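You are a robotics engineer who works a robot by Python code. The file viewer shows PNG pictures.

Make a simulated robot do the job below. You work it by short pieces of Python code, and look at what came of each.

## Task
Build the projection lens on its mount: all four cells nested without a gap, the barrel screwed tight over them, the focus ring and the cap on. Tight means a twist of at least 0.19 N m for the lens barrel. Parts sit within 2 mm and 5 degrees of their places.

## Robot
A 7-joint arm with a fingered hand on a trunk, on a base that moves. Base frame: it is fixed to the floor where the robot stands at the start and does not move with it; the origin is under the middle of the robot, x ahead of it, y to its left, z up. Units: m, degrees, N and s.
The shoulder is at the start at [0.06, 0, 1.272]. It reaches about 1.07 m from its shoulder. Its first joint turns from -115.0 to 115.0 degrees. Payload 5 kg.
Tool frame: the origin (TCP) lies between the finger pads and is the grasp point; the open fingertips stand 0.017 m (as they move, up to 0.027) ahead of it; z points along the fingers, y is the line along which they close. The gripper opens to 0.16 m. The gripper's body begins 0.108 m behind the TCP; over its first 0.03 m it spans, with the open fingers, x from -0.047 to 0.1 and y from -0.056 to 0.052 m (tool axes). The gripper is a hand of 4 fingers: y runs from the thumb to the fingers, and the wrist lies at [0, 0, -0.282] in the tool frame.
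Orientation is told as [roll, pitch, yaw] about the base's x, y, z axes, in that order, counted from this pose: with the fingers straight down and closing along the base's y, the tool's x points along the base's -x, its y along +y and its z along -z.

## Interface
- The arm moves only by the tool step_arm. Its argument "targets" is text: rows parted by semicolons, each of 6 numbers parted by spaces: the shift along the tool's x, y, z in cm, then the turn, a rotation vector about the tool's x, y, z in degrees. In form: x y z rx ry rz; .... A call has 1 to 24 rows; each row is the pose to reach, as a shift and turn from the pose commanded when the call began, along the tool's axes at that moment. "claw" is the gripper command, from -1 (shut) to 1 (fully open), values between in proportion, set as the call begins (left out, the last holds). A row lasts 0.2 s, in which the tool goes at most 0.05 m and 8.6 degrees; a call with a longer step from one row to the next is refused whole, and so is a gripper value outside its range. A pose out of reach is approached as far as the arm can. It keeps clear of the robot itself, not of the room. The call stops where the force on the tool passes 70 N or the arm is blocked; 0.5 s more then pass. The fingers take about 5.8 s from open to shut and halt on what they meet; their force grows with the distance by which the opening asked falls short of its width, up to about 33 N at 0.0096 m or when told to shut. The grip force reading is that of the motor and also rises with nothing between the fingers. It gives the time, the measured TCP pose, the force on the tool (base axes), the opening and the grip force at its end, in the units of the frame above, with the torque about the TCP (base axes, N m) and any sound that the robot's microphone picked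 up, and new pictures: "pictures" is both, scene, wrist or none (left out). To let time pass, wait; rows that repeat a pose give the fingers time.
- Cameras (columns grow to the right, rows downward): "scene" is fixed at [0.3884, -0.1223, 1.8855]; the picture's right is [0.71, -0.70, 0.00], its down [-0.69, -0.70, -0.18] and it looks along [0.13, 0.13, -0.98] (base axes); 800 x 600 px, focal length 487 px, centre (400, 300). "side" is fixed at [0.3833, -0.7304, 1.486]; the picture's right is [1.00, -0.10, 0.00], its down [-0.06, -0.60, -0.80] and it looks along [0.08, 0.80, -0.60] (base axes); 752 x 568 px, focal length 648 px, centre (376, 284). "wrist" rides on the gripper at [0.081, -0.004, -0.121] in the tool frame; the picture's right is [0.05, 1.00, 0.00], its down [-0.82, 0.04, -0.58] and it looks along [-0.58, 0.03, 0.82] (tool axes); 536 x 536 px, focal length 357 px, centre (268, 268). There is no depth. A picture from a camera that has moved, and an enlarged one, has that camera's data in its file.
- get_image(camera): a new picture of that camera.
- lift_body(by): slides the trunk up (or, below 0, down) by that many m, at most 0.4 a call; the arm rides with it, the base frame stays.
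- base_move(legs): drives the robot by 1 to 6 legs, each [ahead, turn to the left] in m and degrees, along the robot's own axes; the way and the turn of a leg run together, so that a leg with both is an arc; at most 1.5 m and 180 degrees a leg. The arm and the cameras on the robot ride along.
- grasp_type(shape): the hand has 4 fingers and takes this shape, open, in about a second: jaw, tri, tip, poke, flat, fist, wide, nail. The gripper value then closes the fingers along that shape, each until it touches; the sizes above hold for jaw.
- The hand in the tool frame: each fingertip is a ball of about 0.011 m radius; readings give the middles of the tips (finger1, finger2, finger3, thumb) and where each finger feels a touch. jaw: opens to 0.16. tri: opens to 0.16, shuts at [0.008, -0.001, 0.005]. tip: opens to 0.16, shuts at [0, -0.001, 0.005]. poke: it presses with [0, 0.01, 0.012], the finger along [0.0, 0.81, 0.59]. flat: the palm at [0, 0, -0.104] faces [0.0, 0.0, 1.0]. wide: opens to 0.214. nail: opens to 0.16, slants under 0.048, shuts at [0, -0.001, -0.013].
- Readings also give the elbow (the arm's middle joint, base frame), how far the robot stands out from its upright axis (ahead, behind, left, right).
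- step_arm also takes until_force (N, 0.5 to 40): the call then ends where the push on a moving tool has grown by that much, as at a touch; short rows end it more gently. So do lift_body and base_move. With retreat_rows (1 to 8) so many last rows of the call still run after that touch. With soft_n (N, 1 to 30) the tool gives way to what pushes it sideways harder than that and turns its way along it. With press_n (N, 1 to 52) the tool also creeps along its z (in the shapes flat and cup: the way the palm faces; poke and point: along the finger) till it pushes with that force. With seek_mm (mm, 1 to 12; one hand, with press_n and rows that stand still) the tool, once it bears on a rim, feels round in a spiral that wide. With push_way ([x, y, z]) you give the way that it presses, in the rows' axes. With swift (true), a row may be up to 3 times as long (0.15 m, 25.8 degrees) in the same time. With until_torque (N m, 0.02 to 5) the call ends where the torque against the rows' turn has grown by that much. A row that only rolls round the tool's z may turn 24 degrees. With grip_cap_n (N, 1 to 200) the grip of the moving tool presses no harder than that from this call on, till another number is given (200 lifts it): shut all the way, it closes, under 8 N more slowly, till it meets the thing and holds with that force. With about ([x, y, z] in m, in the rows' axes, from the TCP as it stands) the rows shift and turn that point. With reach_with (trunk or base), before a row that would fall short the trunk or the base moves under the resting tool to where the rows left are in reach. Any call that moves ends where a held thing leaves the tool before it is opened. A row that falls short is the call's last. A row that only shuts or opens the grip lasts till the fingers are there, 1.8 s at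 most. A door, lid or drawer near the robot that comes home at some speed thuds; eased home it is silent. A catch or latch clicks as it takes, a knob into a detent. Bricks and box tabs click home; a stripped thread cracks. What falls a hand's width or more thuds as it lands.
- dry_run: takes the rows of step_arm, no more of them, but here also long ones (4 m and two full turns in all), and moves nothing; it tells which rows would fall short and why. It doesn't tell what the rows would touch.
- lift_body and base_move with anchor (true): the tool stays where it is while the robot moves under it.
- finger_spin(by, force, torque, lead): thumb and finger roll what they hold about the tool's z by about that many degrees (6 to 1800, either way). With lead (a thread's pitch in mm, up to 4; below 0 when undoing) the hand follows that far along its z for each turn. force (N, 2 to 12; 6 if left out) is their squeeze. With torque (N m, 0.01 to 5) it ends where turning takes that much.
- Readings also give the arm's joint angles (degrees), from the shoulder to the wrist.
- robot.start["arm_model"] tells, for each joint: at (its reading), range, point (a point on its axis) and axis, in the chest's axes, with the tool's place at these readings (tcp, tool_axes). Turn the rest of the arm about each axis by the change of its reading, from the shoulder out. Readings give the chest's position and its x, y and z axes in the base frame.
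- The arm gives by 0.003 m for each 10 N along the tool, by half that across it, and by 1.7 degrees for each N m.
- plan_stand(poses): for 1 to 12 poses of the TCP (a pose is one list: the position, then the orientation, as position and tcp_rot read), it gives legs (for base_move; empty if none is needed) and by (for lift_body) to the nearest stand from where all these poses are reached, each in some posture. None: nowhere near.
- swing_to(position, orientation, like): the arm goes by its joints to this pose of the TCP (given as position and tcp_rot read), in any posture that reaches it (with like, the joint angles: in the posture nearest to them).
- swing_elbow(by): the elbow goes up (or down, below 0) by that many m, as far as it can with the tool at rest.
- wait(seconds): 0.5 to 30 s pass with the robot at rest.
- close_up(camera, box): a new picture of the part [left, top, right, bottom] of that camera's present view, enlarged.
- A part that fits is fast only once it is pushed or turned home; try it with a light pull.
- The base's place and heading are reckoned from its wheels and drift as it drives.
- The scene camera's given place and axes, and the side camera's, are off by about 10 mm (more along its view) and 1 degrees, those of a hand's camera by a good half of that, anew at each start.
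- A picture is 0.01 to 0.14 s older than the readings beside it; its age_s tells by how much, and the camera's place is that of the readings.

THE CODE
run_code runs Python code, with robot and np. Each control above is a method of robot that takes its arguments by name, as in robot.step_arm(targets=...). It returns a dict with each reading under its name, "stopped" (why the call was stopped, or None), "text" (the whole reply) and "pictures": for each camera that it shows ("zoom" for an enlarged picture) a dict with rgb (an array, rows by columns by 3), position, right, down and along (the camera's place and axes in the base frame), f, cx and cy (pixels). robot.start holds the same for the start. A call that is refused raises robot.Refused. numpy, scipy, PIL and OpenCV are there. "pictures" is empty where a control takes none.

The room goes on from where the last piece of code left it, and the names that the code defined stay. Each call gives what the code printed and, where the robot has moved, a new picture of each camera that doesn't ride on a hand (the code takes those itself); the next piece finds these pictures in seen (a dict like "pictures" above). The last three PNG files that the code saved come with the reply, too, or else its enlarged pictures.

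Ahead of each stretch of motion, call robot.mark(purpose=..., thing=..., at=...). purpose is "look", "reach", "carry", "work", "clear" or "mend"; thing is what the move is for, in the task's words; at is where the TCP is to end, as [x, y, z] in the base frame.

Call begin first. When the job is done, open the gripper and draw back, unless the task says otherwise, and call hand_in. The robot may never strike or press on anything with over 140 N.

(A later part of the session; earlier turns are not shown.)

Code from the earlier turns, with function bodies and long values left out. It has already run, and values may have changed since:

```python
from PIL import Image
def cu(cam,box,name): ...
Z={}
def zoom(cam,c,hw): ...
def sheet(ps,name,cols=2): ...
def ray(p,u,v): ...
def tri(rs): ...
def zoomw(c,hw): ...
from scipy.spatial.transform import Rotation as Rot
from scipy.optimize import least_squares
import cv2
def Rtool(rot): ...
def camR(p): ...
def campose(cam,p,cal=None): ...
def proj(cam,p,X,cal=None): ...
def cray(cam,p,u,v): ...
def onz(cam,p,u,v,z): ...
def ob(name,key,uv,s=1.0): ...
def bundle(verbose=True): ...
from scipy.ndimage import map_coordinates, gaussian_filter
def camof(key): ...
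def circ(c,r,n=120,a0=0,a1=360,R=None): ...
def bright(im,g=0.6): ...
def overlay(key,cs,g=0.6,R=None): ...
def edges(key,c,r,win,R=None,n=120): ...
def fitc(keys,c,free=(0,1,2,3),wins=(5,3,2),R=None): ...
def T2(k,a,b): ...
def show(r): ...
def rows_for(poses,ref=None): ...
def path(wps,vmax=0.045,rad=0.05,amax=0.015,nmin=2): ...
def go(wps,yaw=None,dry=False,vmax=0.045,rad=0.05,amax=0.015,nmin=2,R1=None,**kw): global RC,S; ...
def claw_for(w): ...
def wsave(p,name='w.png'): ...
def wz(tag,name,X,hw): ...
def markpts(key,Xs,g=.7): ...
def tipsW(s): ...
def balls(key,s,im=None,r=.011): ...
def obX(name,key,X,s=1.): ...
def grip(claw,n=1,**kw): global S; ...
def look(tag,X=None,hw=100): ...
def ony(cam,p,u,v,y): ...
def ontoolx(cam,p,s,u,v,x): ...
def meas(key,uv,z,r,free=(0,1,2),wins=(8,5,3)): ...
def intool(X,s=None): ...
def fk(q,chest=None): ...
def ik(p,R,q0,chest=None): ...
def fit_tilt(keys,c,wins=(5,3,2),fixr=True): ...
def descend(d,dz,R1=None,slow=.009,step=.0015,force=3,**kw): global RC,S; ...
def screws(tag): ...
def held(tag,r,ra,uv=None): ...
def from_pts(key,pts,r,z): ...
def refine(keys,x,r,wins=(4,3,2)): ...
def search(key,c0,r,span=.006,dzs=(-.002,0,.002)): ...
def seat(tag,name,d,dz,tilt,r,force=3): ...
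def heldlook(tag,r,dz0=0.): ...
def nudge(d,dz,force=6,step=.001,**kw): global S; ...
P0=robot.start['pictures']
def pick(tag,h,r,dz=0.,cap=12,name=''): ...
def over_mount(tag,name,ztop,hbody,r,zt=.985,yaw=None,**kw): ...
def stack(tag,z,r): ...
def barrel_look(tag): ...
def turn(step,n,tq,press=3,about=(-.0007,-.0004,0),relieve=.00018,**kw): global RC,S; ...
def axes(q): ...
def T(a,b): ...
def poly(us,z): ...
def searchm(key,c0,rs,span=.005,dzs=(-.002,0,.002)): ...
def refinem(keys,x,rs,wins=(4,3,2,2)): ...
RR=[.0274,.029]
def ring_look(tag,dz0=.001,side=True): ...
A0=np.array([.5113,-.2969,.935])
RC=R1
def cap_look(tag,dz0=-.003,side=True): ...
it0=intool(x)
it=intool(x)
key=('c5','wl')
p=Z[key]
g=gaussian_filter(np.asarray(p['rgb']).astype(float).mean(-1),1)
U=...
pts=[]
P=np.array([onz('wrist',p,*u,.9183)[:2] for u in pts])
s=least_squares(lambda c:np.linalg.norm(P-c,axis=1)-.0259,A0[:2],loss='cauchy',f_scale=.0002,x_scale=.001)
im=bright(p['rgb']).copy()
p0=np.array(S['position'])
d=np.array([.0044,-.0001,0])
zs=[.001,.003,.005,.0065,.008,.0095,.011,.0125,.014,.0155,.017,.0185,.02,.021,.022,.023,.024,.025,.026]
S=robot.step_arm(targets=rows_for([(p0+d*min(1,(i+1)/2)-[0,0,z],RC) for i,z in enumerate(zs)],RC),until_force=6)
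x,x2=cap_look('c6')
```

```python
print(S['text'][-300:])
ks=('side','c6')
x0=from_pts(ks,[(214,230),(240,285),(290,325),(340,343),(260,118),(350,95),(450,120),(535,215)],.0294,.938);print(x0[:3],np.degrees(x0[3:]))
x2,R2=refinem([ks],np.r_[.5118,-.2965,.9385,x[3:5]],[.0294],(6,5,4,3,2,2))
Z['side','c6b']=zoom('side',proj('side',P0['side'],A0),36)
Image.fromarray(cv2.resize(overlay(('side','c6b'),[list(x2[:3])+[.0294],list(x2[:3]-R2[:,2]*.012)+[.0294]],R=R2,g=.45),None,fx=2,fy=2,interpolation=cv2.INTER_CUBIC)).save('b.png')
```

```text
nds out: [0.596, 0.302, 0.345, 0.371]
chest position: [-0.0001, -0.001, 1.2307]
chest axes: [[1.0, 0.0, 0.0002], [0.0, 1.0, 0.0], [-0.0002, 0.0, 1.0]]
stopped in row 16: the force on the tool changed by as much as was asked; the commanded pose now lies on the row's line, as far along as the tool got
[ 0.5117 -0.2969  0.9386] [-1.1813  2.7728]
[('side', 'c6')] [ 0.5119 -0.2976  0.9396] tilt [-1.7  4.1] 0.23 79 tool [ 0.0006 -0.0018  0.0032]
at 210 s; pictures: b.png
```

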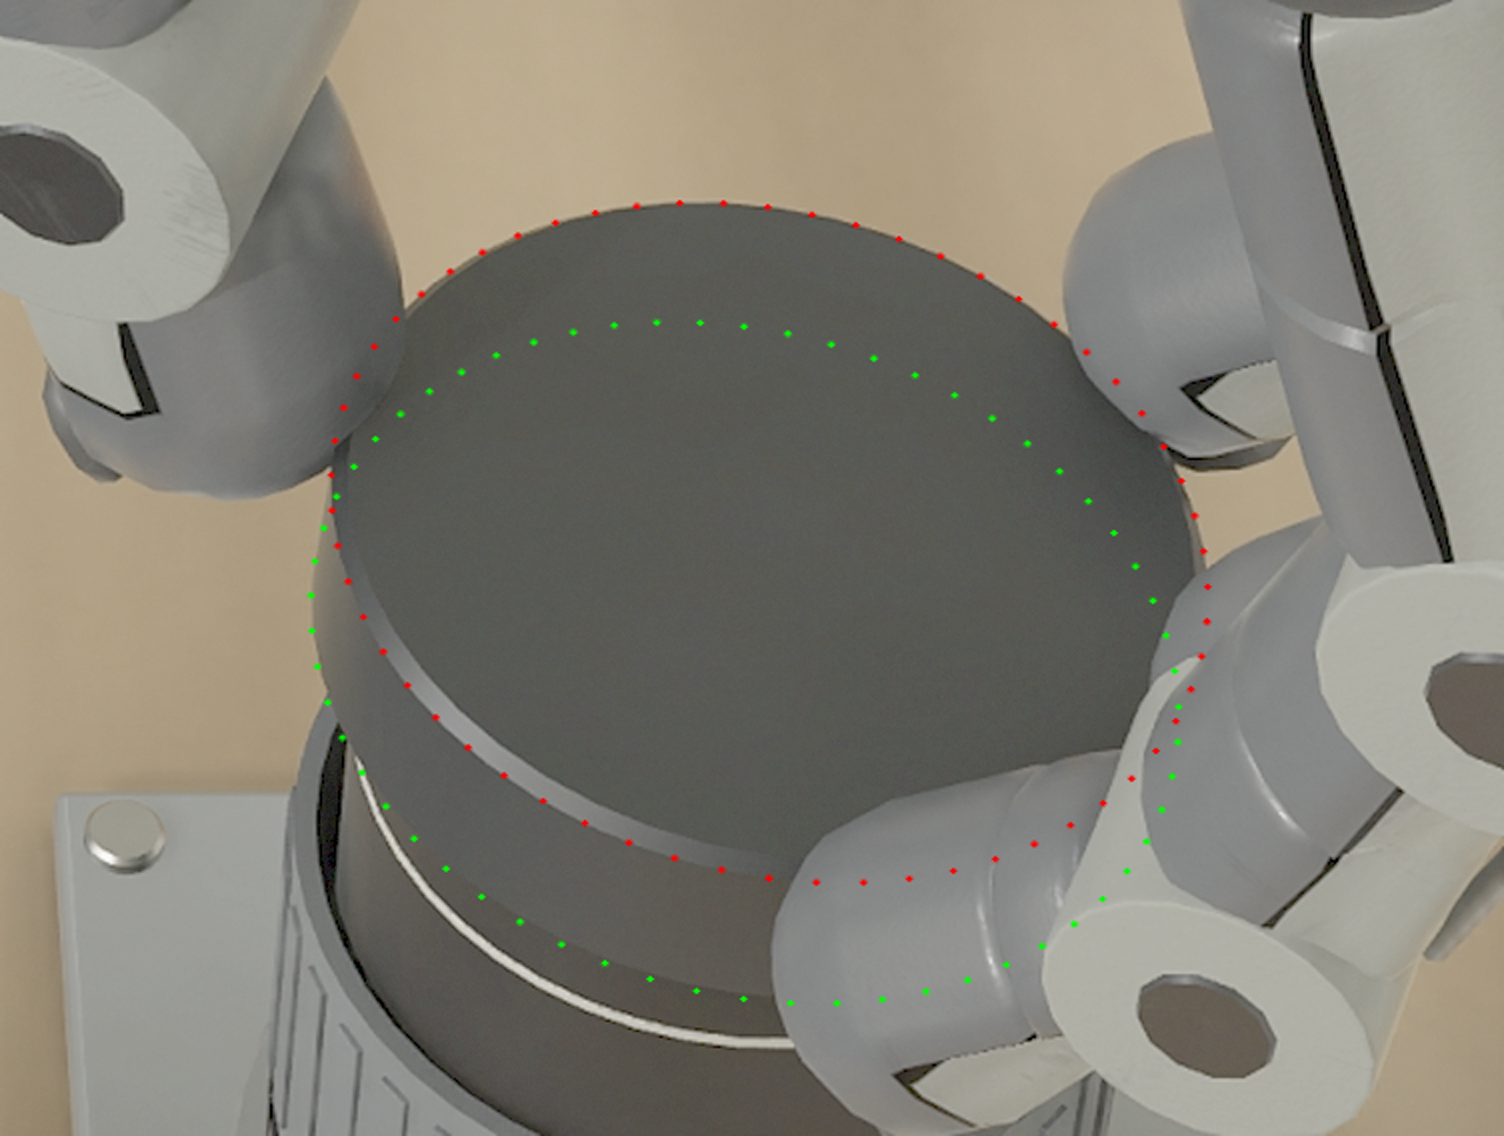

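```python
p0=np.array(S['position']);rv=np.radians([1.5,-3.3,0])
robot.mark(purpose='work',thing='lens cap',at=(p0+[-.0008,0,-.0025]).round(4).tolist())
poses=[(p0+np.array([-.0008,-.0002,-.002])*k,Rot.from_rotvec(rv*k).as_matrix()@RC) for k in(.2,.4,.6,.8,1,1,1)]
S=robot.step_arm(targets=rows_for(poses,RC),press_n=7);RC=poses[-1][1];show(S)
def cap_check(tag):
    look(tag,np.array(S['position'])-[0,0,.02],150);key=(tag,'h');c0=np.array([A0[0]+.0017,A0[1],.937]);wz(tag,'h',c0,105)
    x,R=refinem([key],np.r_[searchm(key,c0,[.0294],.004),0,0],[.0294],(6,5,4,3,2,2))
    ks=('side',tag);x2,R2=refinem([ks],np.r_[A0[0],A0[1],.937,x[3:5]],[.0294],(8,6,4,3,2,2))
    print(fitc([ks],[A0[0],A0[1],.937,.0294],free=(0,2),wins=(6,4,3,2),R=R2))
    mdl=lambda x,R:[list(x[:3])+[.0294],list(x[:3]-R[:,2]*.012)+[.0294]]
    sheet([cv2.resize(overlay((tag,'z'),mdl(x,R),R=R),(804,804)),overlay(ks,mdl(x2,R2),R=R2)],tag+'.png')
    return x,x2
x,x2=cap_check('c7')
```

```text
{'stopped': None, 'time_s': 211.9, 'position': [0.5129, -0.2978, 0.9425], 'tcp_rot': [3.4, 3.0, -120.3], 'contact_force': [-1.5, -0.7, 5.8], 'mean force': [-1.33, -0.12, 7.48], 'moment': [0.06, -0.09, 0.0], 'gripper_width': 0.0438, 'grasp_force': 8.8, 'shape': 'jaw', 'fingertips': [[0.0298, 0.0211, 0.0063], [0.0002, 0.0359, 0.006], [-0.0306, 0.0194, 0.0059], [0.0001, -0.0406, 0.0042]], 'touch': [[0.0249, 0.0156, 0.01], [0.0007, 0.0281, 0.0092], [-0.0242, 0.0152, 0.0066], [0.0001, -0.03, 0.0053]], 'joint angles': [24.1, 37.5, -13.7, 107.1, 10.2, 40.4, -31.8], "joints allow a turn about the tool's z of": [280.0, -190.0], 'chest position': [-0.0004, -0.0009, 1.2307]}
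[('c7', 'h')] [ 0.5145 -0.297   0.9371] tilt [-0.1  1. ] 0.21 86 tool [0.0012 0.0006 0.0055]
[('side', 'c7')] [ 0.5118 -0.2972  0.9381] tilt [-0.3  1.2] 0.22 82 tool [-0.0003 -0.0015  0.0043]
(array([ 0.5119, -0.2969,  0.9378,  0.0294]), 0.24, 82)
at 212 s; pictures: scene, side, a.png, c7.png
```

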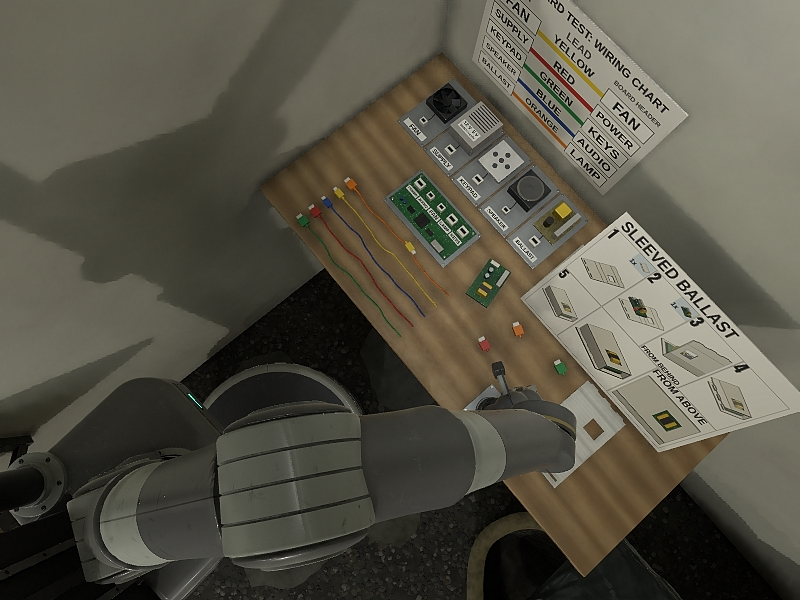

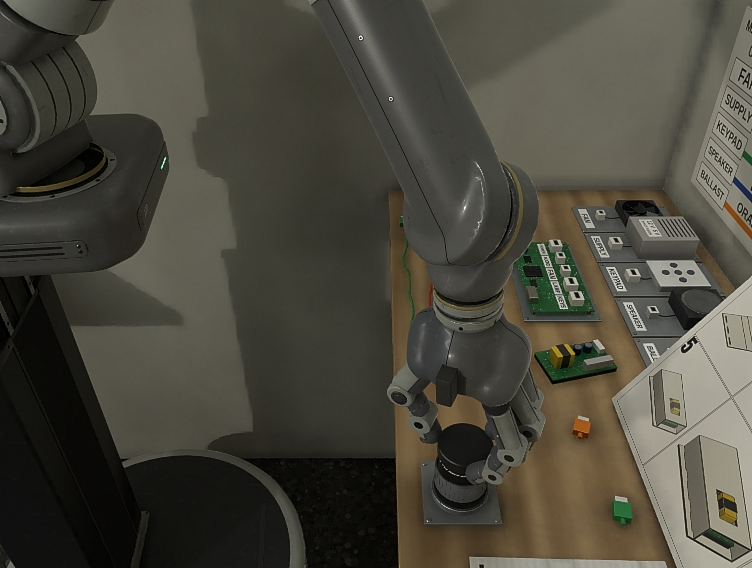

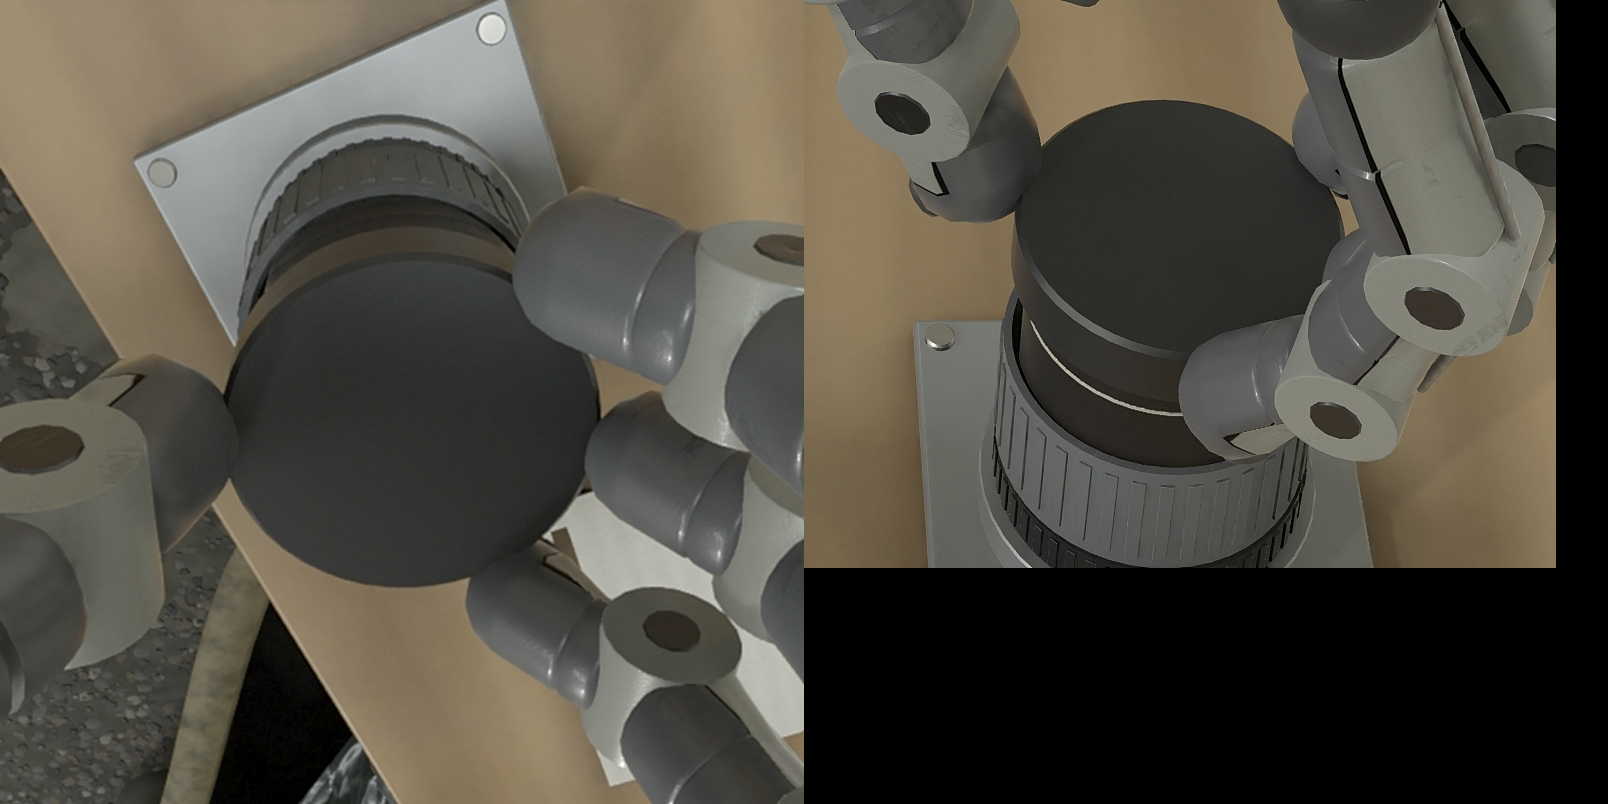

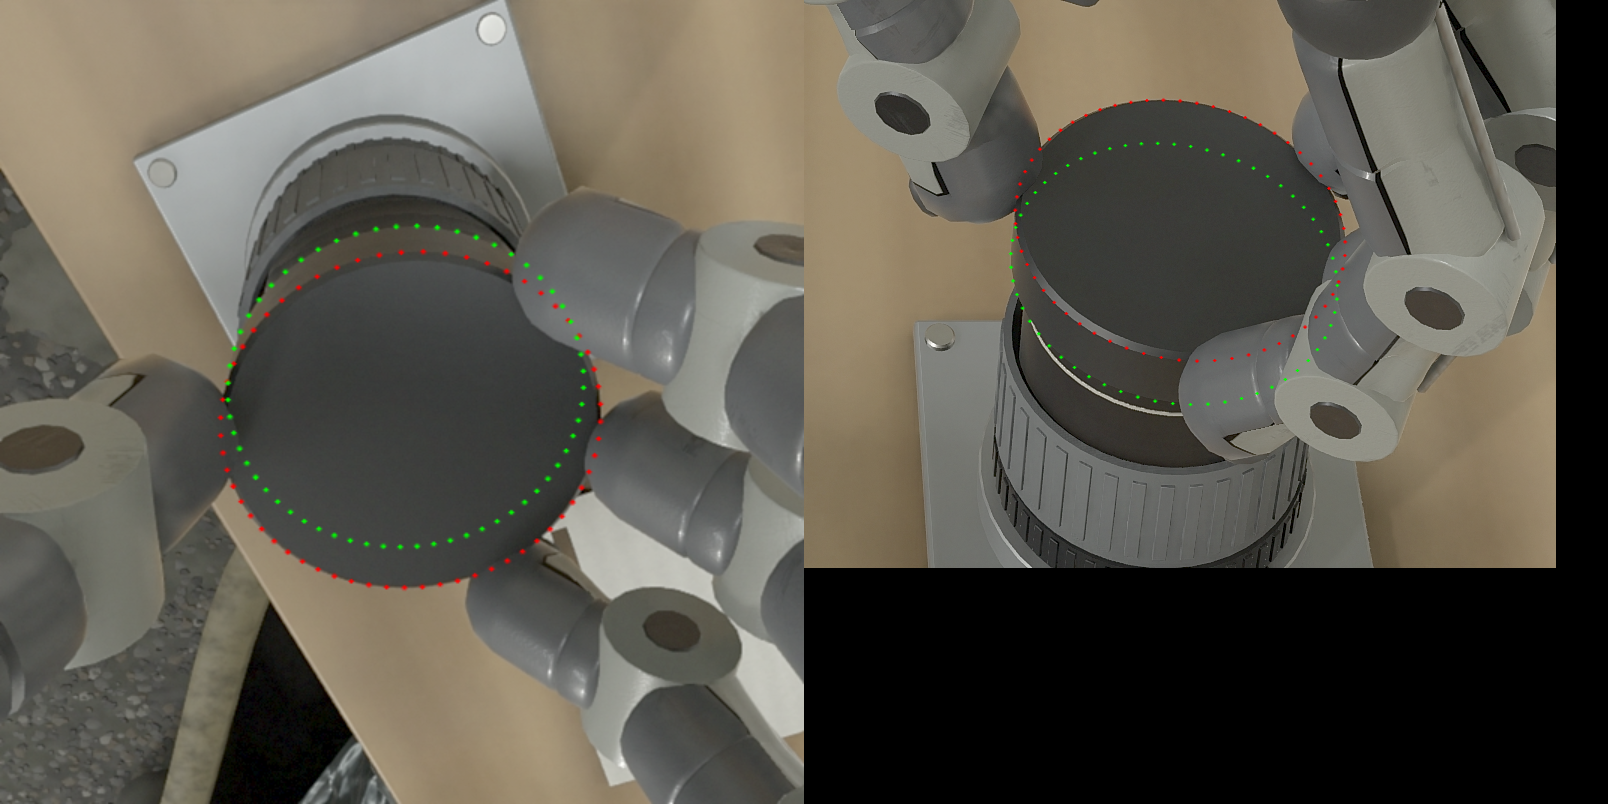

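```python
p0=np.array(S['position']);rv=np.radians([.5,-1.1,0])
poses=[(p0+np.array([-.0004,0,-.0005])*k,Rot.from_rotvec(rv*k).as_matrix()@RC) for k in(.33,.67,1,1,1,1,1)]
S=robot.step_arm(targets=rows_for(poses,RC),press_n=16,grip_cap_n=16,push_way=list(RC.T@np.array([0,0,-1.])));RC=poses[-1][1];show(S)
print(S['text'][-200:])
x,x2=cap_check('c8')
```

```text
{'stopped': None, 'time_s': 213.5, 'position': [0.5128, -0.299, 0.9402], 'tcp_rot': [4.1, 4.2, -120.3], 'contact_force': [-3.4, -0.6, 14.9], 'mean force': [-2.66, 0.18, 15.39], 'moment': [0.03, 0.02, 0.04], 'gripper_width': 0.0437, 'grasp_force': 16.0, 'shape': 'jaw', 'fingertips': [[0.0298, 0.0211, 0.0063], [0.0001, 0.0358, 0.0048], [-0.03, 0.019, 0.0061], [0.0001, -0.0406, 0.0042]], 'touch': [[0.0251, 0.0152, 0.0091], [0.0003, 0.0274, 0.008], [-0.0241, 0.0153, 0.007], [-0.0001, -0.0308, 0.0046]], 'joint angles': [25.8, 37.5, -12.3, 107.6, 11.8, 39.3, -33.2], "joints allow a turn about the tool's z of": [260.0, -190.0], 'chest position': [-0.0017, 0.0007, 1.2304], 'heard': 'snap'}
0023, -0.0038, -0.1]
stands out: [0.591, 0.302, 0.345, 0.373]
chest position: [-0.0017, 0.0007, 1.2304]
chest axes: [[1.0, -0.0001, 0.0009], [0.0001, 1.0, -0.0004], [-0.0009, 0.0004, 1.0]]
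heard: snap
[('c8', 'h')] [ 0.5142 -0.2967  0.9358] tilt [0.4 0.1] 0.03 82 tool [ 0.0023 -0.0003  0.0046]
[('side', 'c8')] [ 0.5113 -0.2969  0.9368] tilt [0.1 0.3] 0.01 78 tool [ 0.0008 -0.0026  0.0033]
(array([ 0.5113, -0.2969,  0.9368,  0.0294]), 0.03, 78)
at 214 s; pictures: scene, side, a.png, c8.png
```

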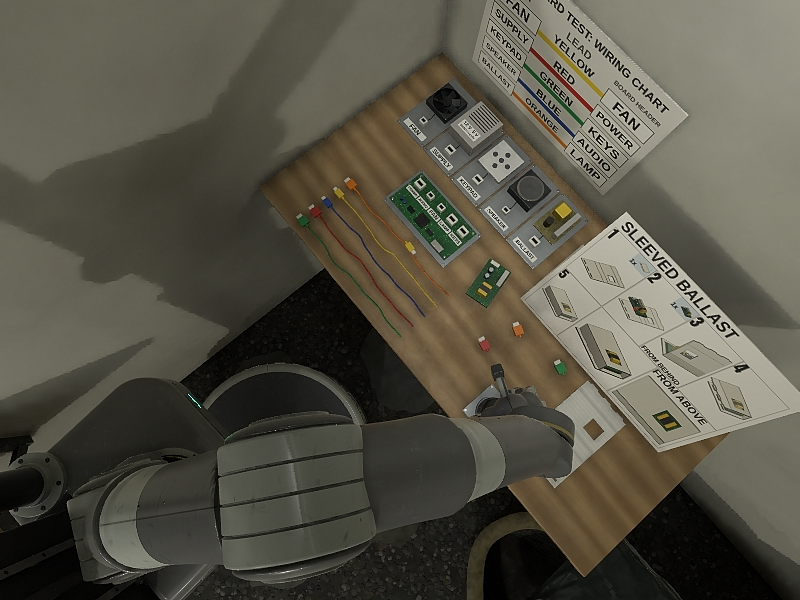

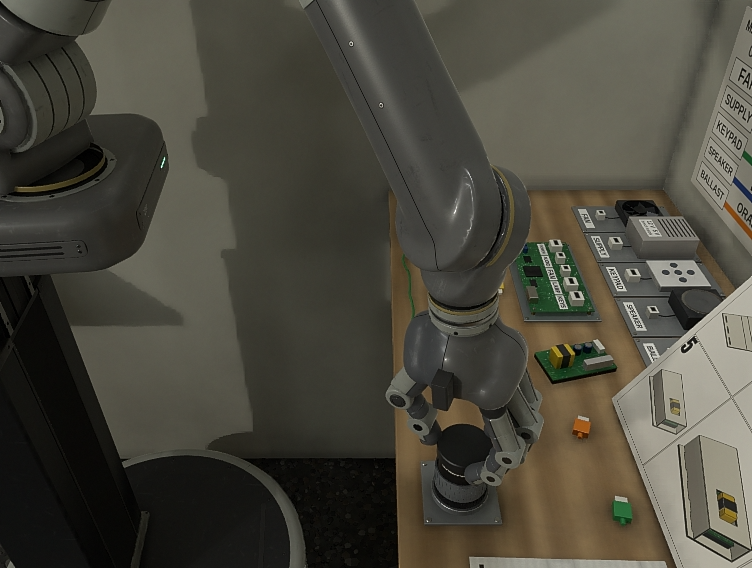

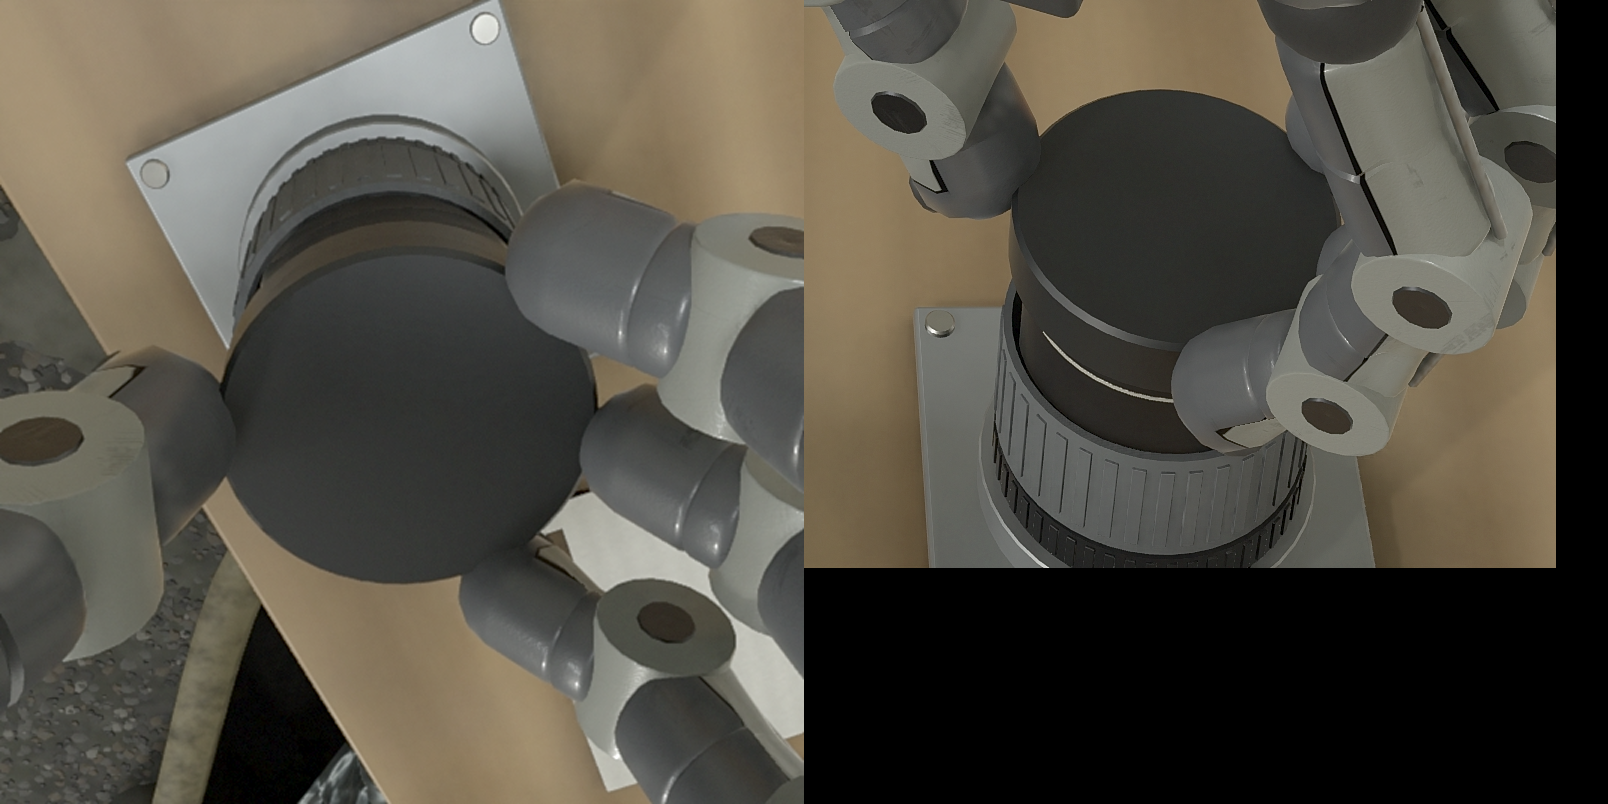

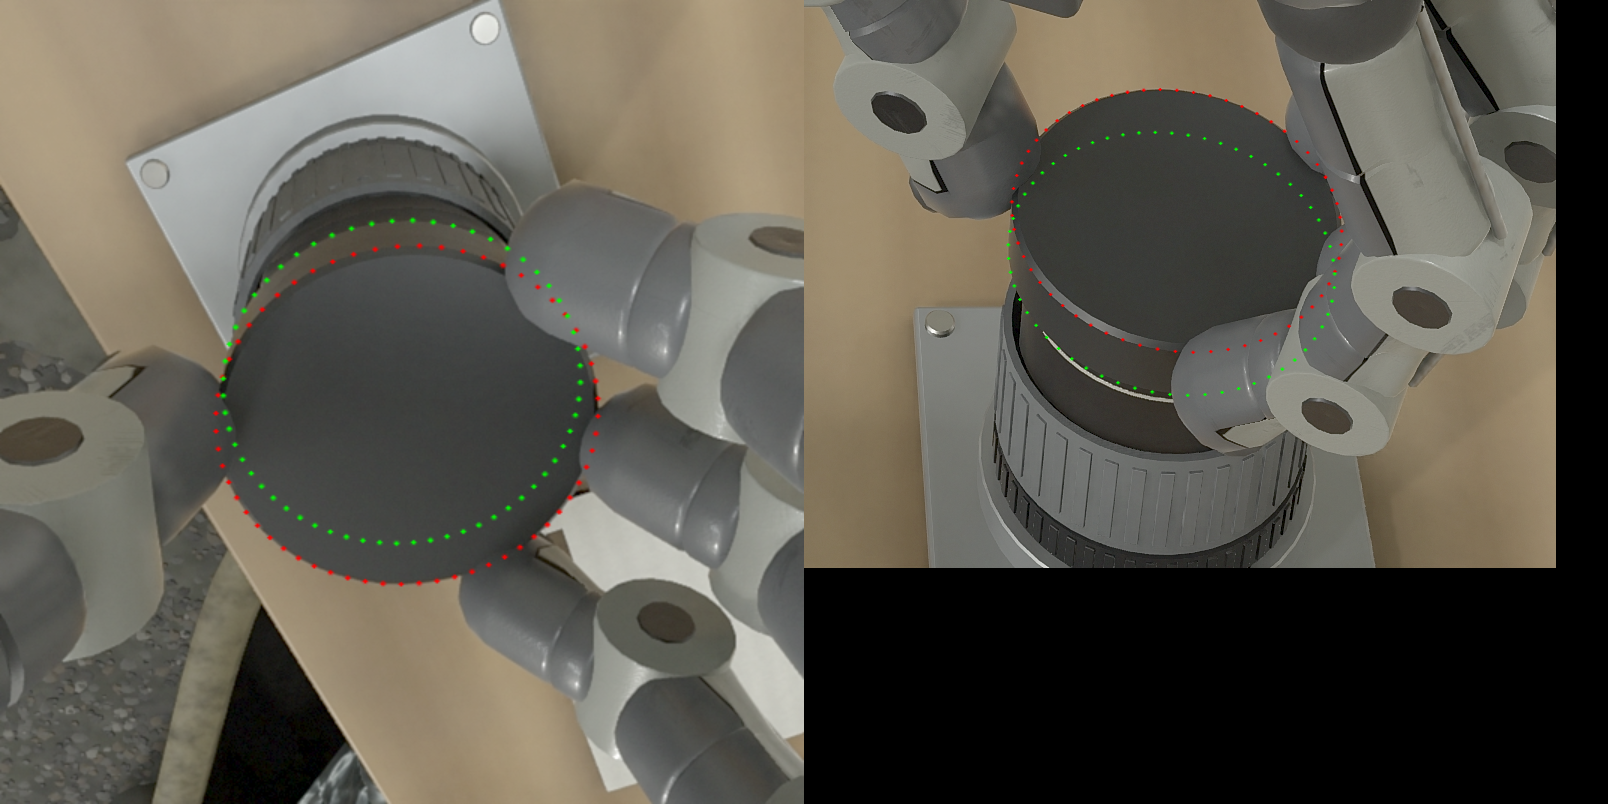

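```python
robot.mark(purpose='work',thing='lens cap',at=[.5125,-.299,.9412])
def updown(zs,dxy=(0,0),**kw):
    global S
    p0=np.array(S['position'])
    S=robot.step_arm(targets=rows_for([(p0+[dxy[0],dxy[1],z],RC) for z in zs],RC),**kw);show(S)
updown([.002,.004,.005,.0057,.0057,.0057],dxy=(-.0004,0))
x,x2=cap_check('c9')
```

```text
{'stopped': None, 'time_s': 215.0, 'position': [0.5116, -0.2983, 0.9417], 'tcp_rot': [4.0, 4.3, -120.3], 'contact_force': [-2.1, 0.5, 3.7], 'mean force': [-0.94, 0.23, 3.37], 'moment': [-0.04, -0.04, -0.02], 'gripper_width': 0.0432, 'grasp_force': 15.8, 'shape': 'jaw', 'fingertips': [[0.0298, 0.0211, 0.0063], [0.0001, 0.0357, 0.0069], [-0.0299, 0.0202, 0.006], [0.0001, -0.0406, 0.0042]], 'touch': [[0.0245, 0.015, 0.0102], [-0.002, 0.0283, 0.0082], [-0.0244, 0.015, 0.0081], [0.0, -0.0302, 0.005]], 'joint angles': [25.8, 37.2, -12.4, 107.7, 11.6, 39.6, -33.3], "joints allow a turn about the tool's z of": [260.0, -190.0], 'chest position': [-0.0014, 0.0001, 1.2309]}
[('c9', 'h')] [ 0.5132 -0.2967  0.9364] tilt [0.3 0.2] 0.21 84 tool [0.0018 0.0002 0.0055]
[('side', 'c9')] [ 0.5113 -0.297   0.9369] tilt [0.1 0.3] 0.03 78 tool [ 0.0006 -0.0013  0.0048]
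(array([ 0.5113, -0.2969,  0.9368,  0.0294]), 0.03, 78)
at 215 s; pictures: scene, side, a.png, c9.png
```

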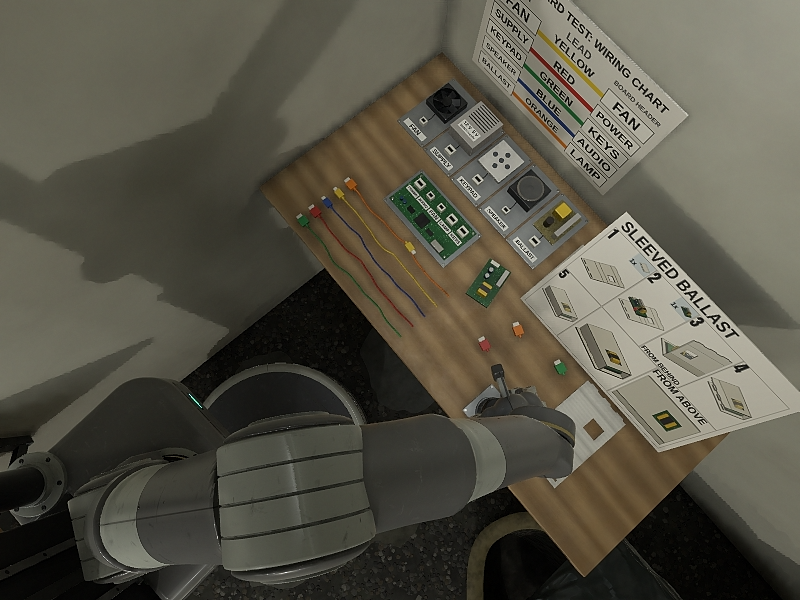

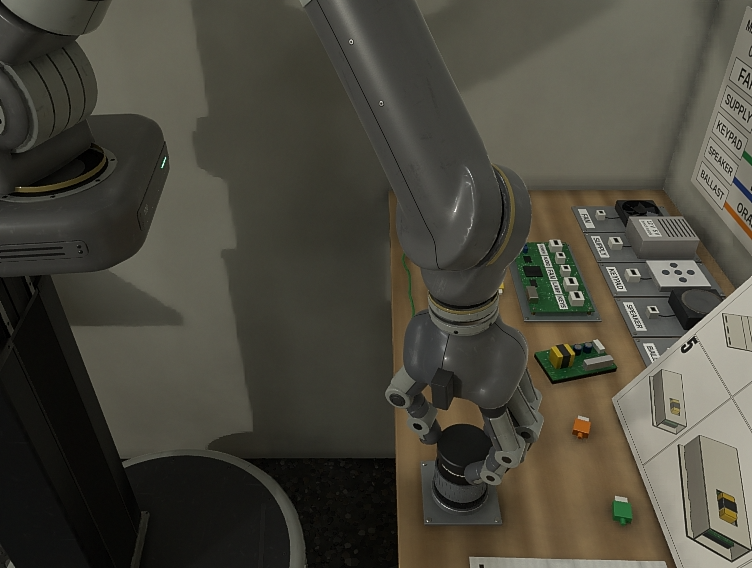

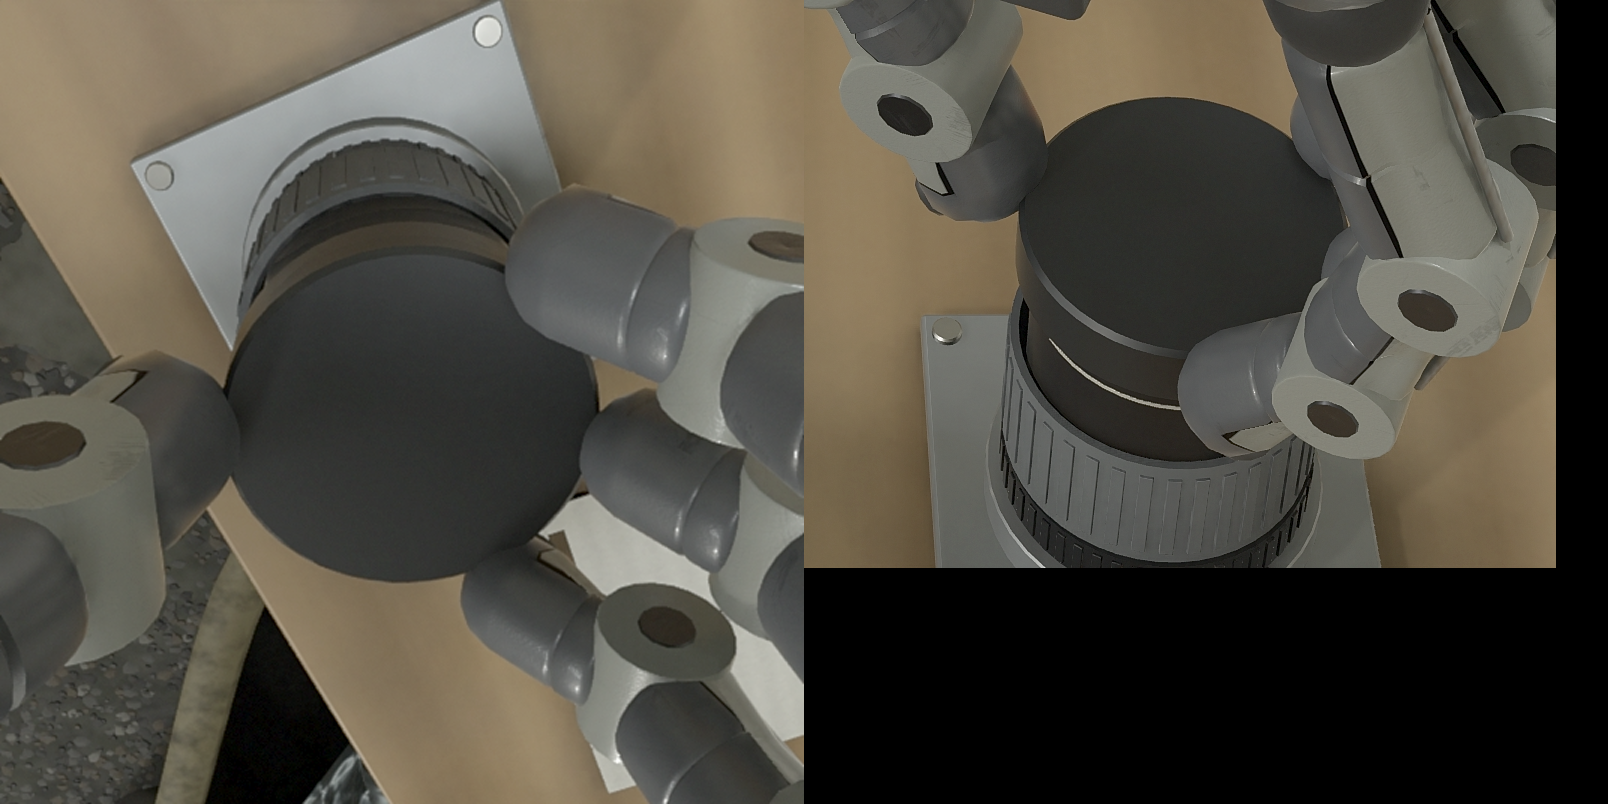

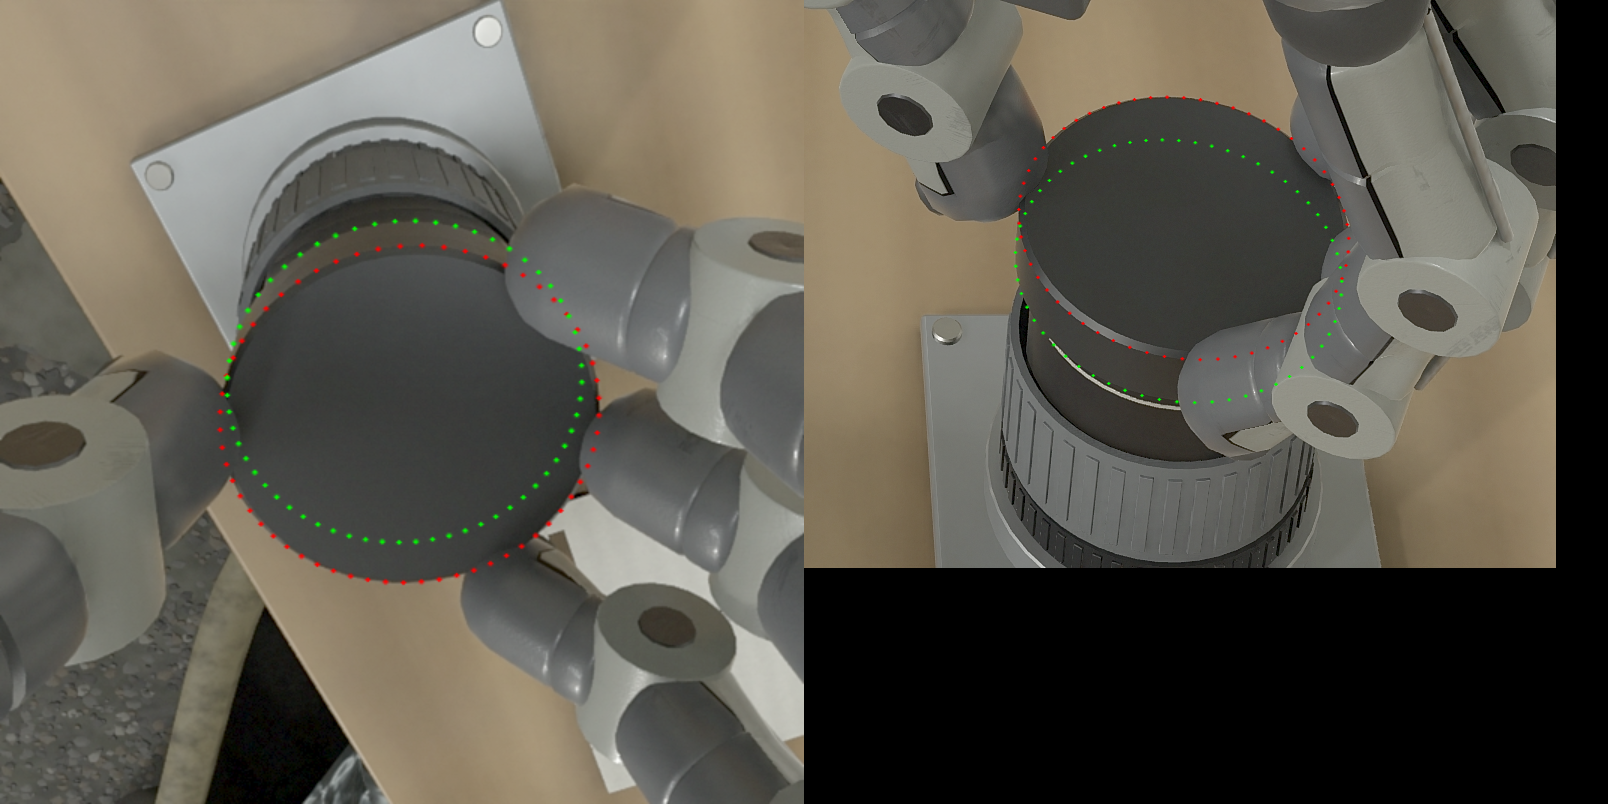

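```python
updown([.001,.002,.0028,.0028,.0028])
x,x2=cap_check('c10')
```

```text
{'stopped': None, 'time_s': 216.1, 'position': [0.512, -0.2995, 0.9418], 'tcp_rot': [3.8, 4.3, -120.2], 'contact_force': [-1.9, 0.9, -0.2], 'mean force': [-1.97, 1.25, -1.28], 'moment': [0.02, -0.05, 0.0], 'gripper_width': 0.0433, 'grasp_force': 15.6, 'shape': 'jaw', 'fingertips': [[0.0298, 0.0211, 0.0063], [0.0001, 0.0357, 0.0069], [-0.0299, 0.0202, 0.006], [0.0002, -0.0384, 0.0036]], 'touch': [[0.0246, 0.0159, 0.0105], [-0.001, 0.0279, 0.0096], [-0.023, 0.0148, 0.0071], [-0.0002, -0.0302, 0.0061]], 'joint angles': [25.8, 37.1, -12.4, 107.7, 11.5, 39.8, -33.3], "joints allow a turn about the tool's z of": [280.0, -190.0], 'chest position': [-0.0013, 0.0001, 1.2309]}
[('c10', 'h')] [ 0.5128 -0.2969  0.9348] tilt [0.3 0. ] 0.03 85 tool [ 0.0021 -0.0011  0.0071]
[('side', 'c10')] [ 0.5112 -0.2973  0.9373] tilt [0.1 0.4] 0.02 79 tool [ 0.0011 -0.0021  0.0045]
(array([ 0.5113, -0.2969,  0.9368,  0.0294]), 0.21, 77)
at 216 s; pictures: scene, side, a.png, c10.png
```

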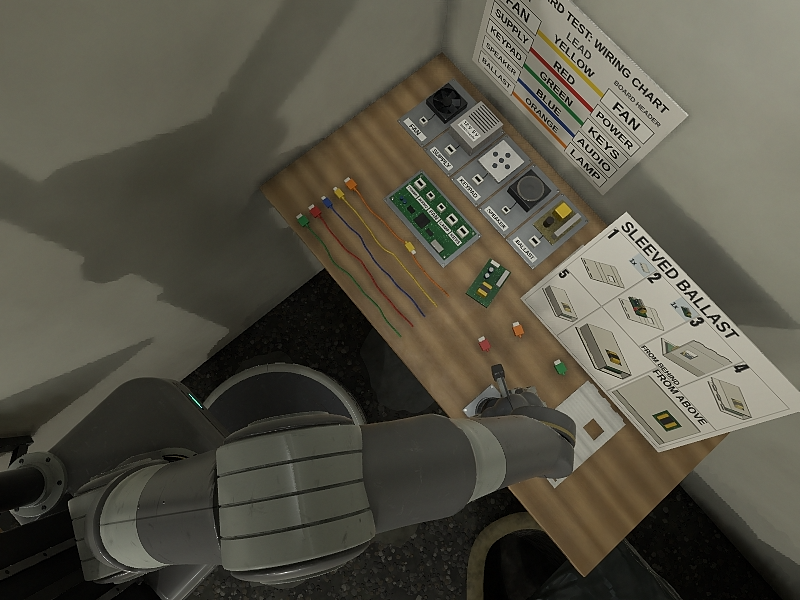

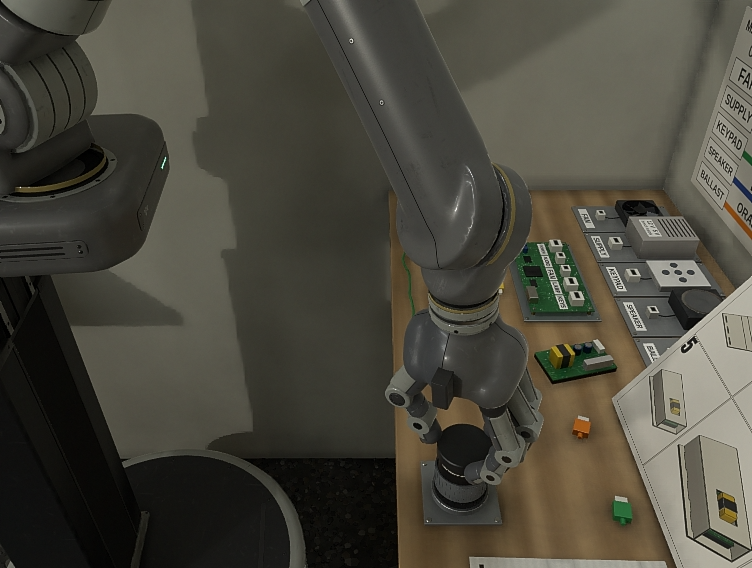

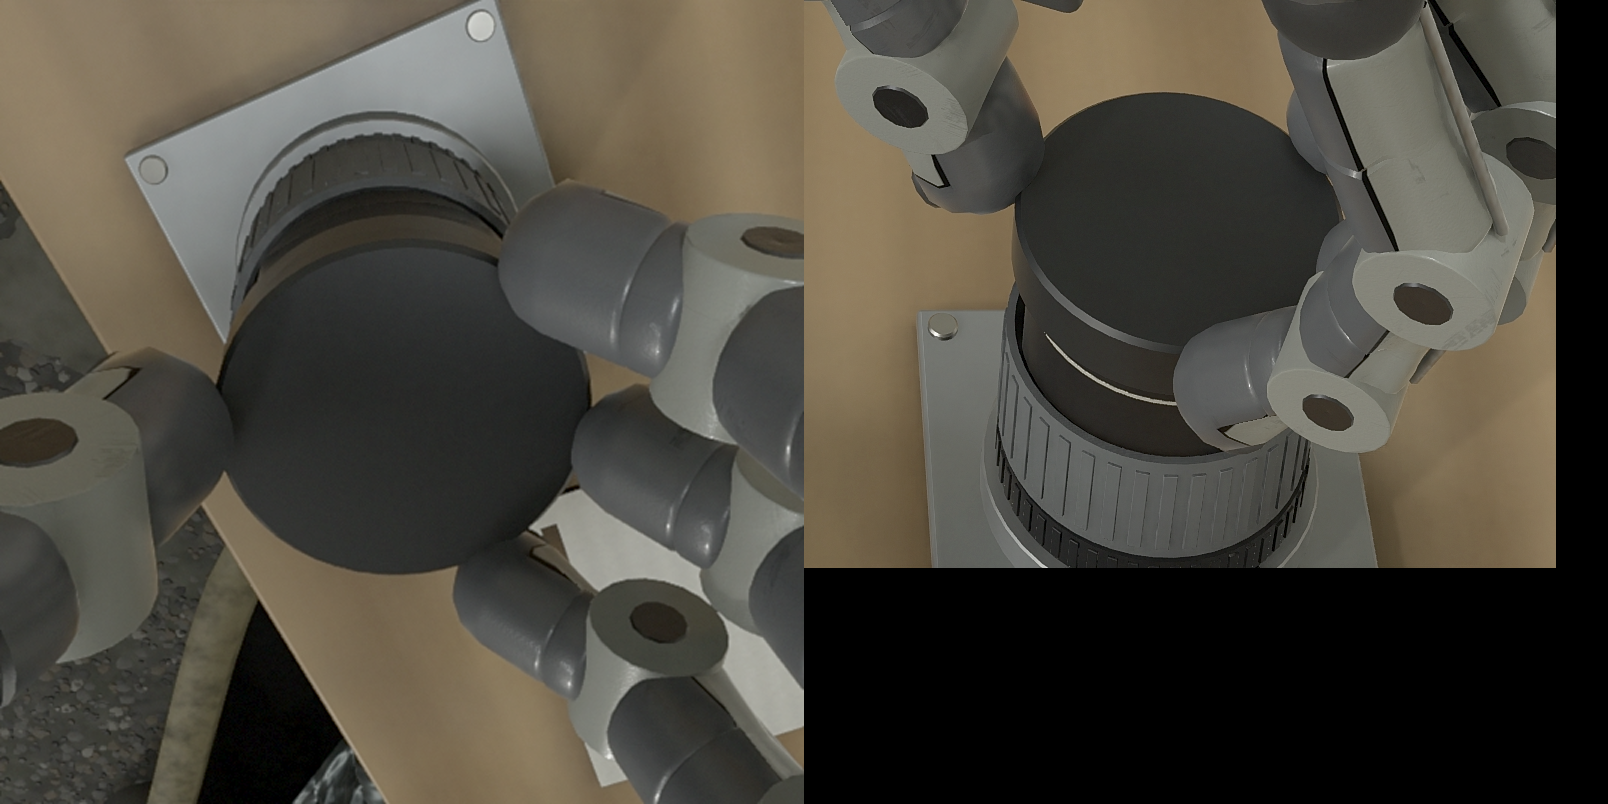

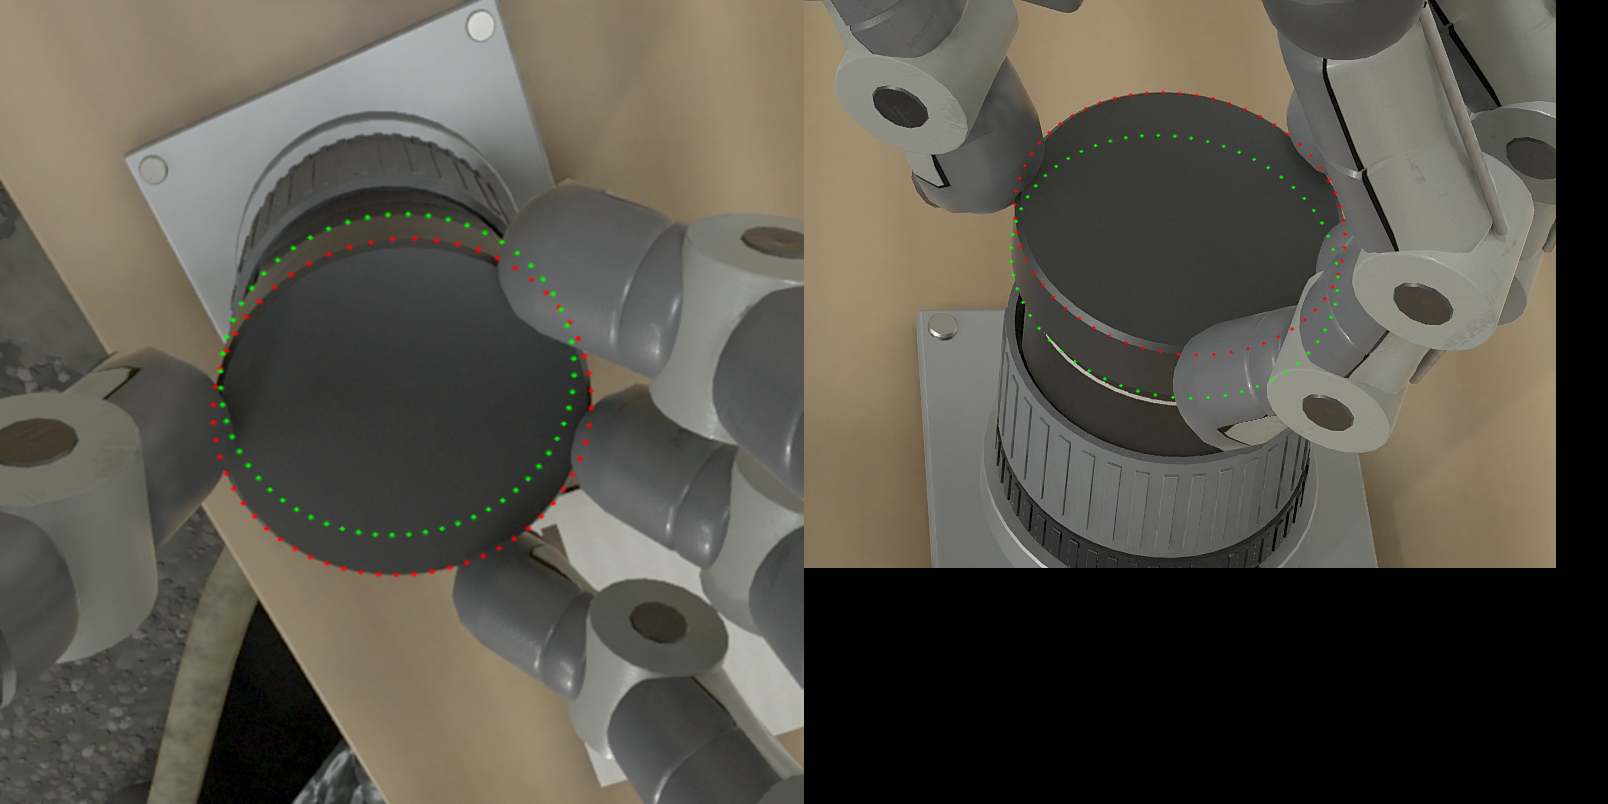

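```python
robot.mark(purpose='clear',thing='lens cap',at=S['position'])
grip(claw_for(.075))
if not S.get('touch'):
    t=np.array([.5122,-.2968,.902])
    robot.mark(purpose='reach',thing='focus ring',at=t.tolist())
    p0=np.array(S['position']);RC=Rtool(S['tcp_rot'])
    go([t+[0,0,.025],t],yaw=-120,vmax=.01,amax=.005,until_force=4)
    x,x2=cap_check('c11')
    xr,R=refinem([('side','c11')],np.r_[.511,-.296,.9035,0,0],RR,(3,2,2))
```

```text
{'stopped': None, 'time_s': 217.5, 'position': [0.5116, -0.2985, 0.9434], 'tcp_rot': [3.8, 4.2, -120.2], 'contact_force': [0.4, -0.5, 0.5], 'mean force': [-0.99, 0.6, -0.35], 'moment': [-0.01, 0.02, -0.02], 'gripper_width': 0.076, 'grasp_force': 0.0, 'shape': 'jaw', 'fingertips': [[0.0303, 0.0466, 0.0057], [-0.0009, 0.0484, 0.006], [-0.0302, 0.0471, 0.0062], [0.0004, -0.0499, 0.0035]], 'joint angles': [25.7, 37.2, -12.5, 107.5, 11.3, 40.0, -33.2], "joints allow a turn about the tool's z of": [280.0, -190.0], 'chest position': [-0.0011, 0.0, 1.2309]}
{'stopped': None, 'time_s': 219.8, 'position': [0.5123, -0.297, 0.9005], 'tcp_rot': [0.0, -0.1, -119.9], 'contact_force': [0.2, -0.1, 0.0], 'moment': [-0.01, -0.04, 0.01], 'gripper_width': 0.0748, 'grasp_force': 0.0, 'shape': 'jaw', 'fingertips': [[0.0303, 0.0466, 0.0057], [-0.0009, 0.0484, 0.006], [-0.0302, 0.0471, 0.0062], [0.0004, -0.0499, 0.0035]], 'joint angles': [21.0, 43.6, -15.5, 104.0, 8.2, 40.2, -28.2], "joints allow a turn about the tool's z of": [260.0, -190.0], 'chest position': [-0.001, -0.0001, 1.2309]}
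[('c11', 'h')] [ 0.513  -0.2958  0.9356] tilt [-0.1  0.3] 0.25 114 tool [ 0.0013 -0.     -0.0351]
[('side', 'c11')] [ 0.5111 -0.2975  0.9375] tilt [-0.1  0.4] 0.23 72 tool [-0.0011 -0.0008 -0.037 ]
(array([ 0.5113, -0.2969,  0.9367,  0.0294]), 0.25, 73)
[('side', 'c11')] [ 0.5111 -0.2956  0.9032] tilt [-0.2  0.5] 0.23 124 tool [ 0.0006 -0.0017 -0.0027]
at 220 s; pictures: scene, side, a.png, c11.png
```

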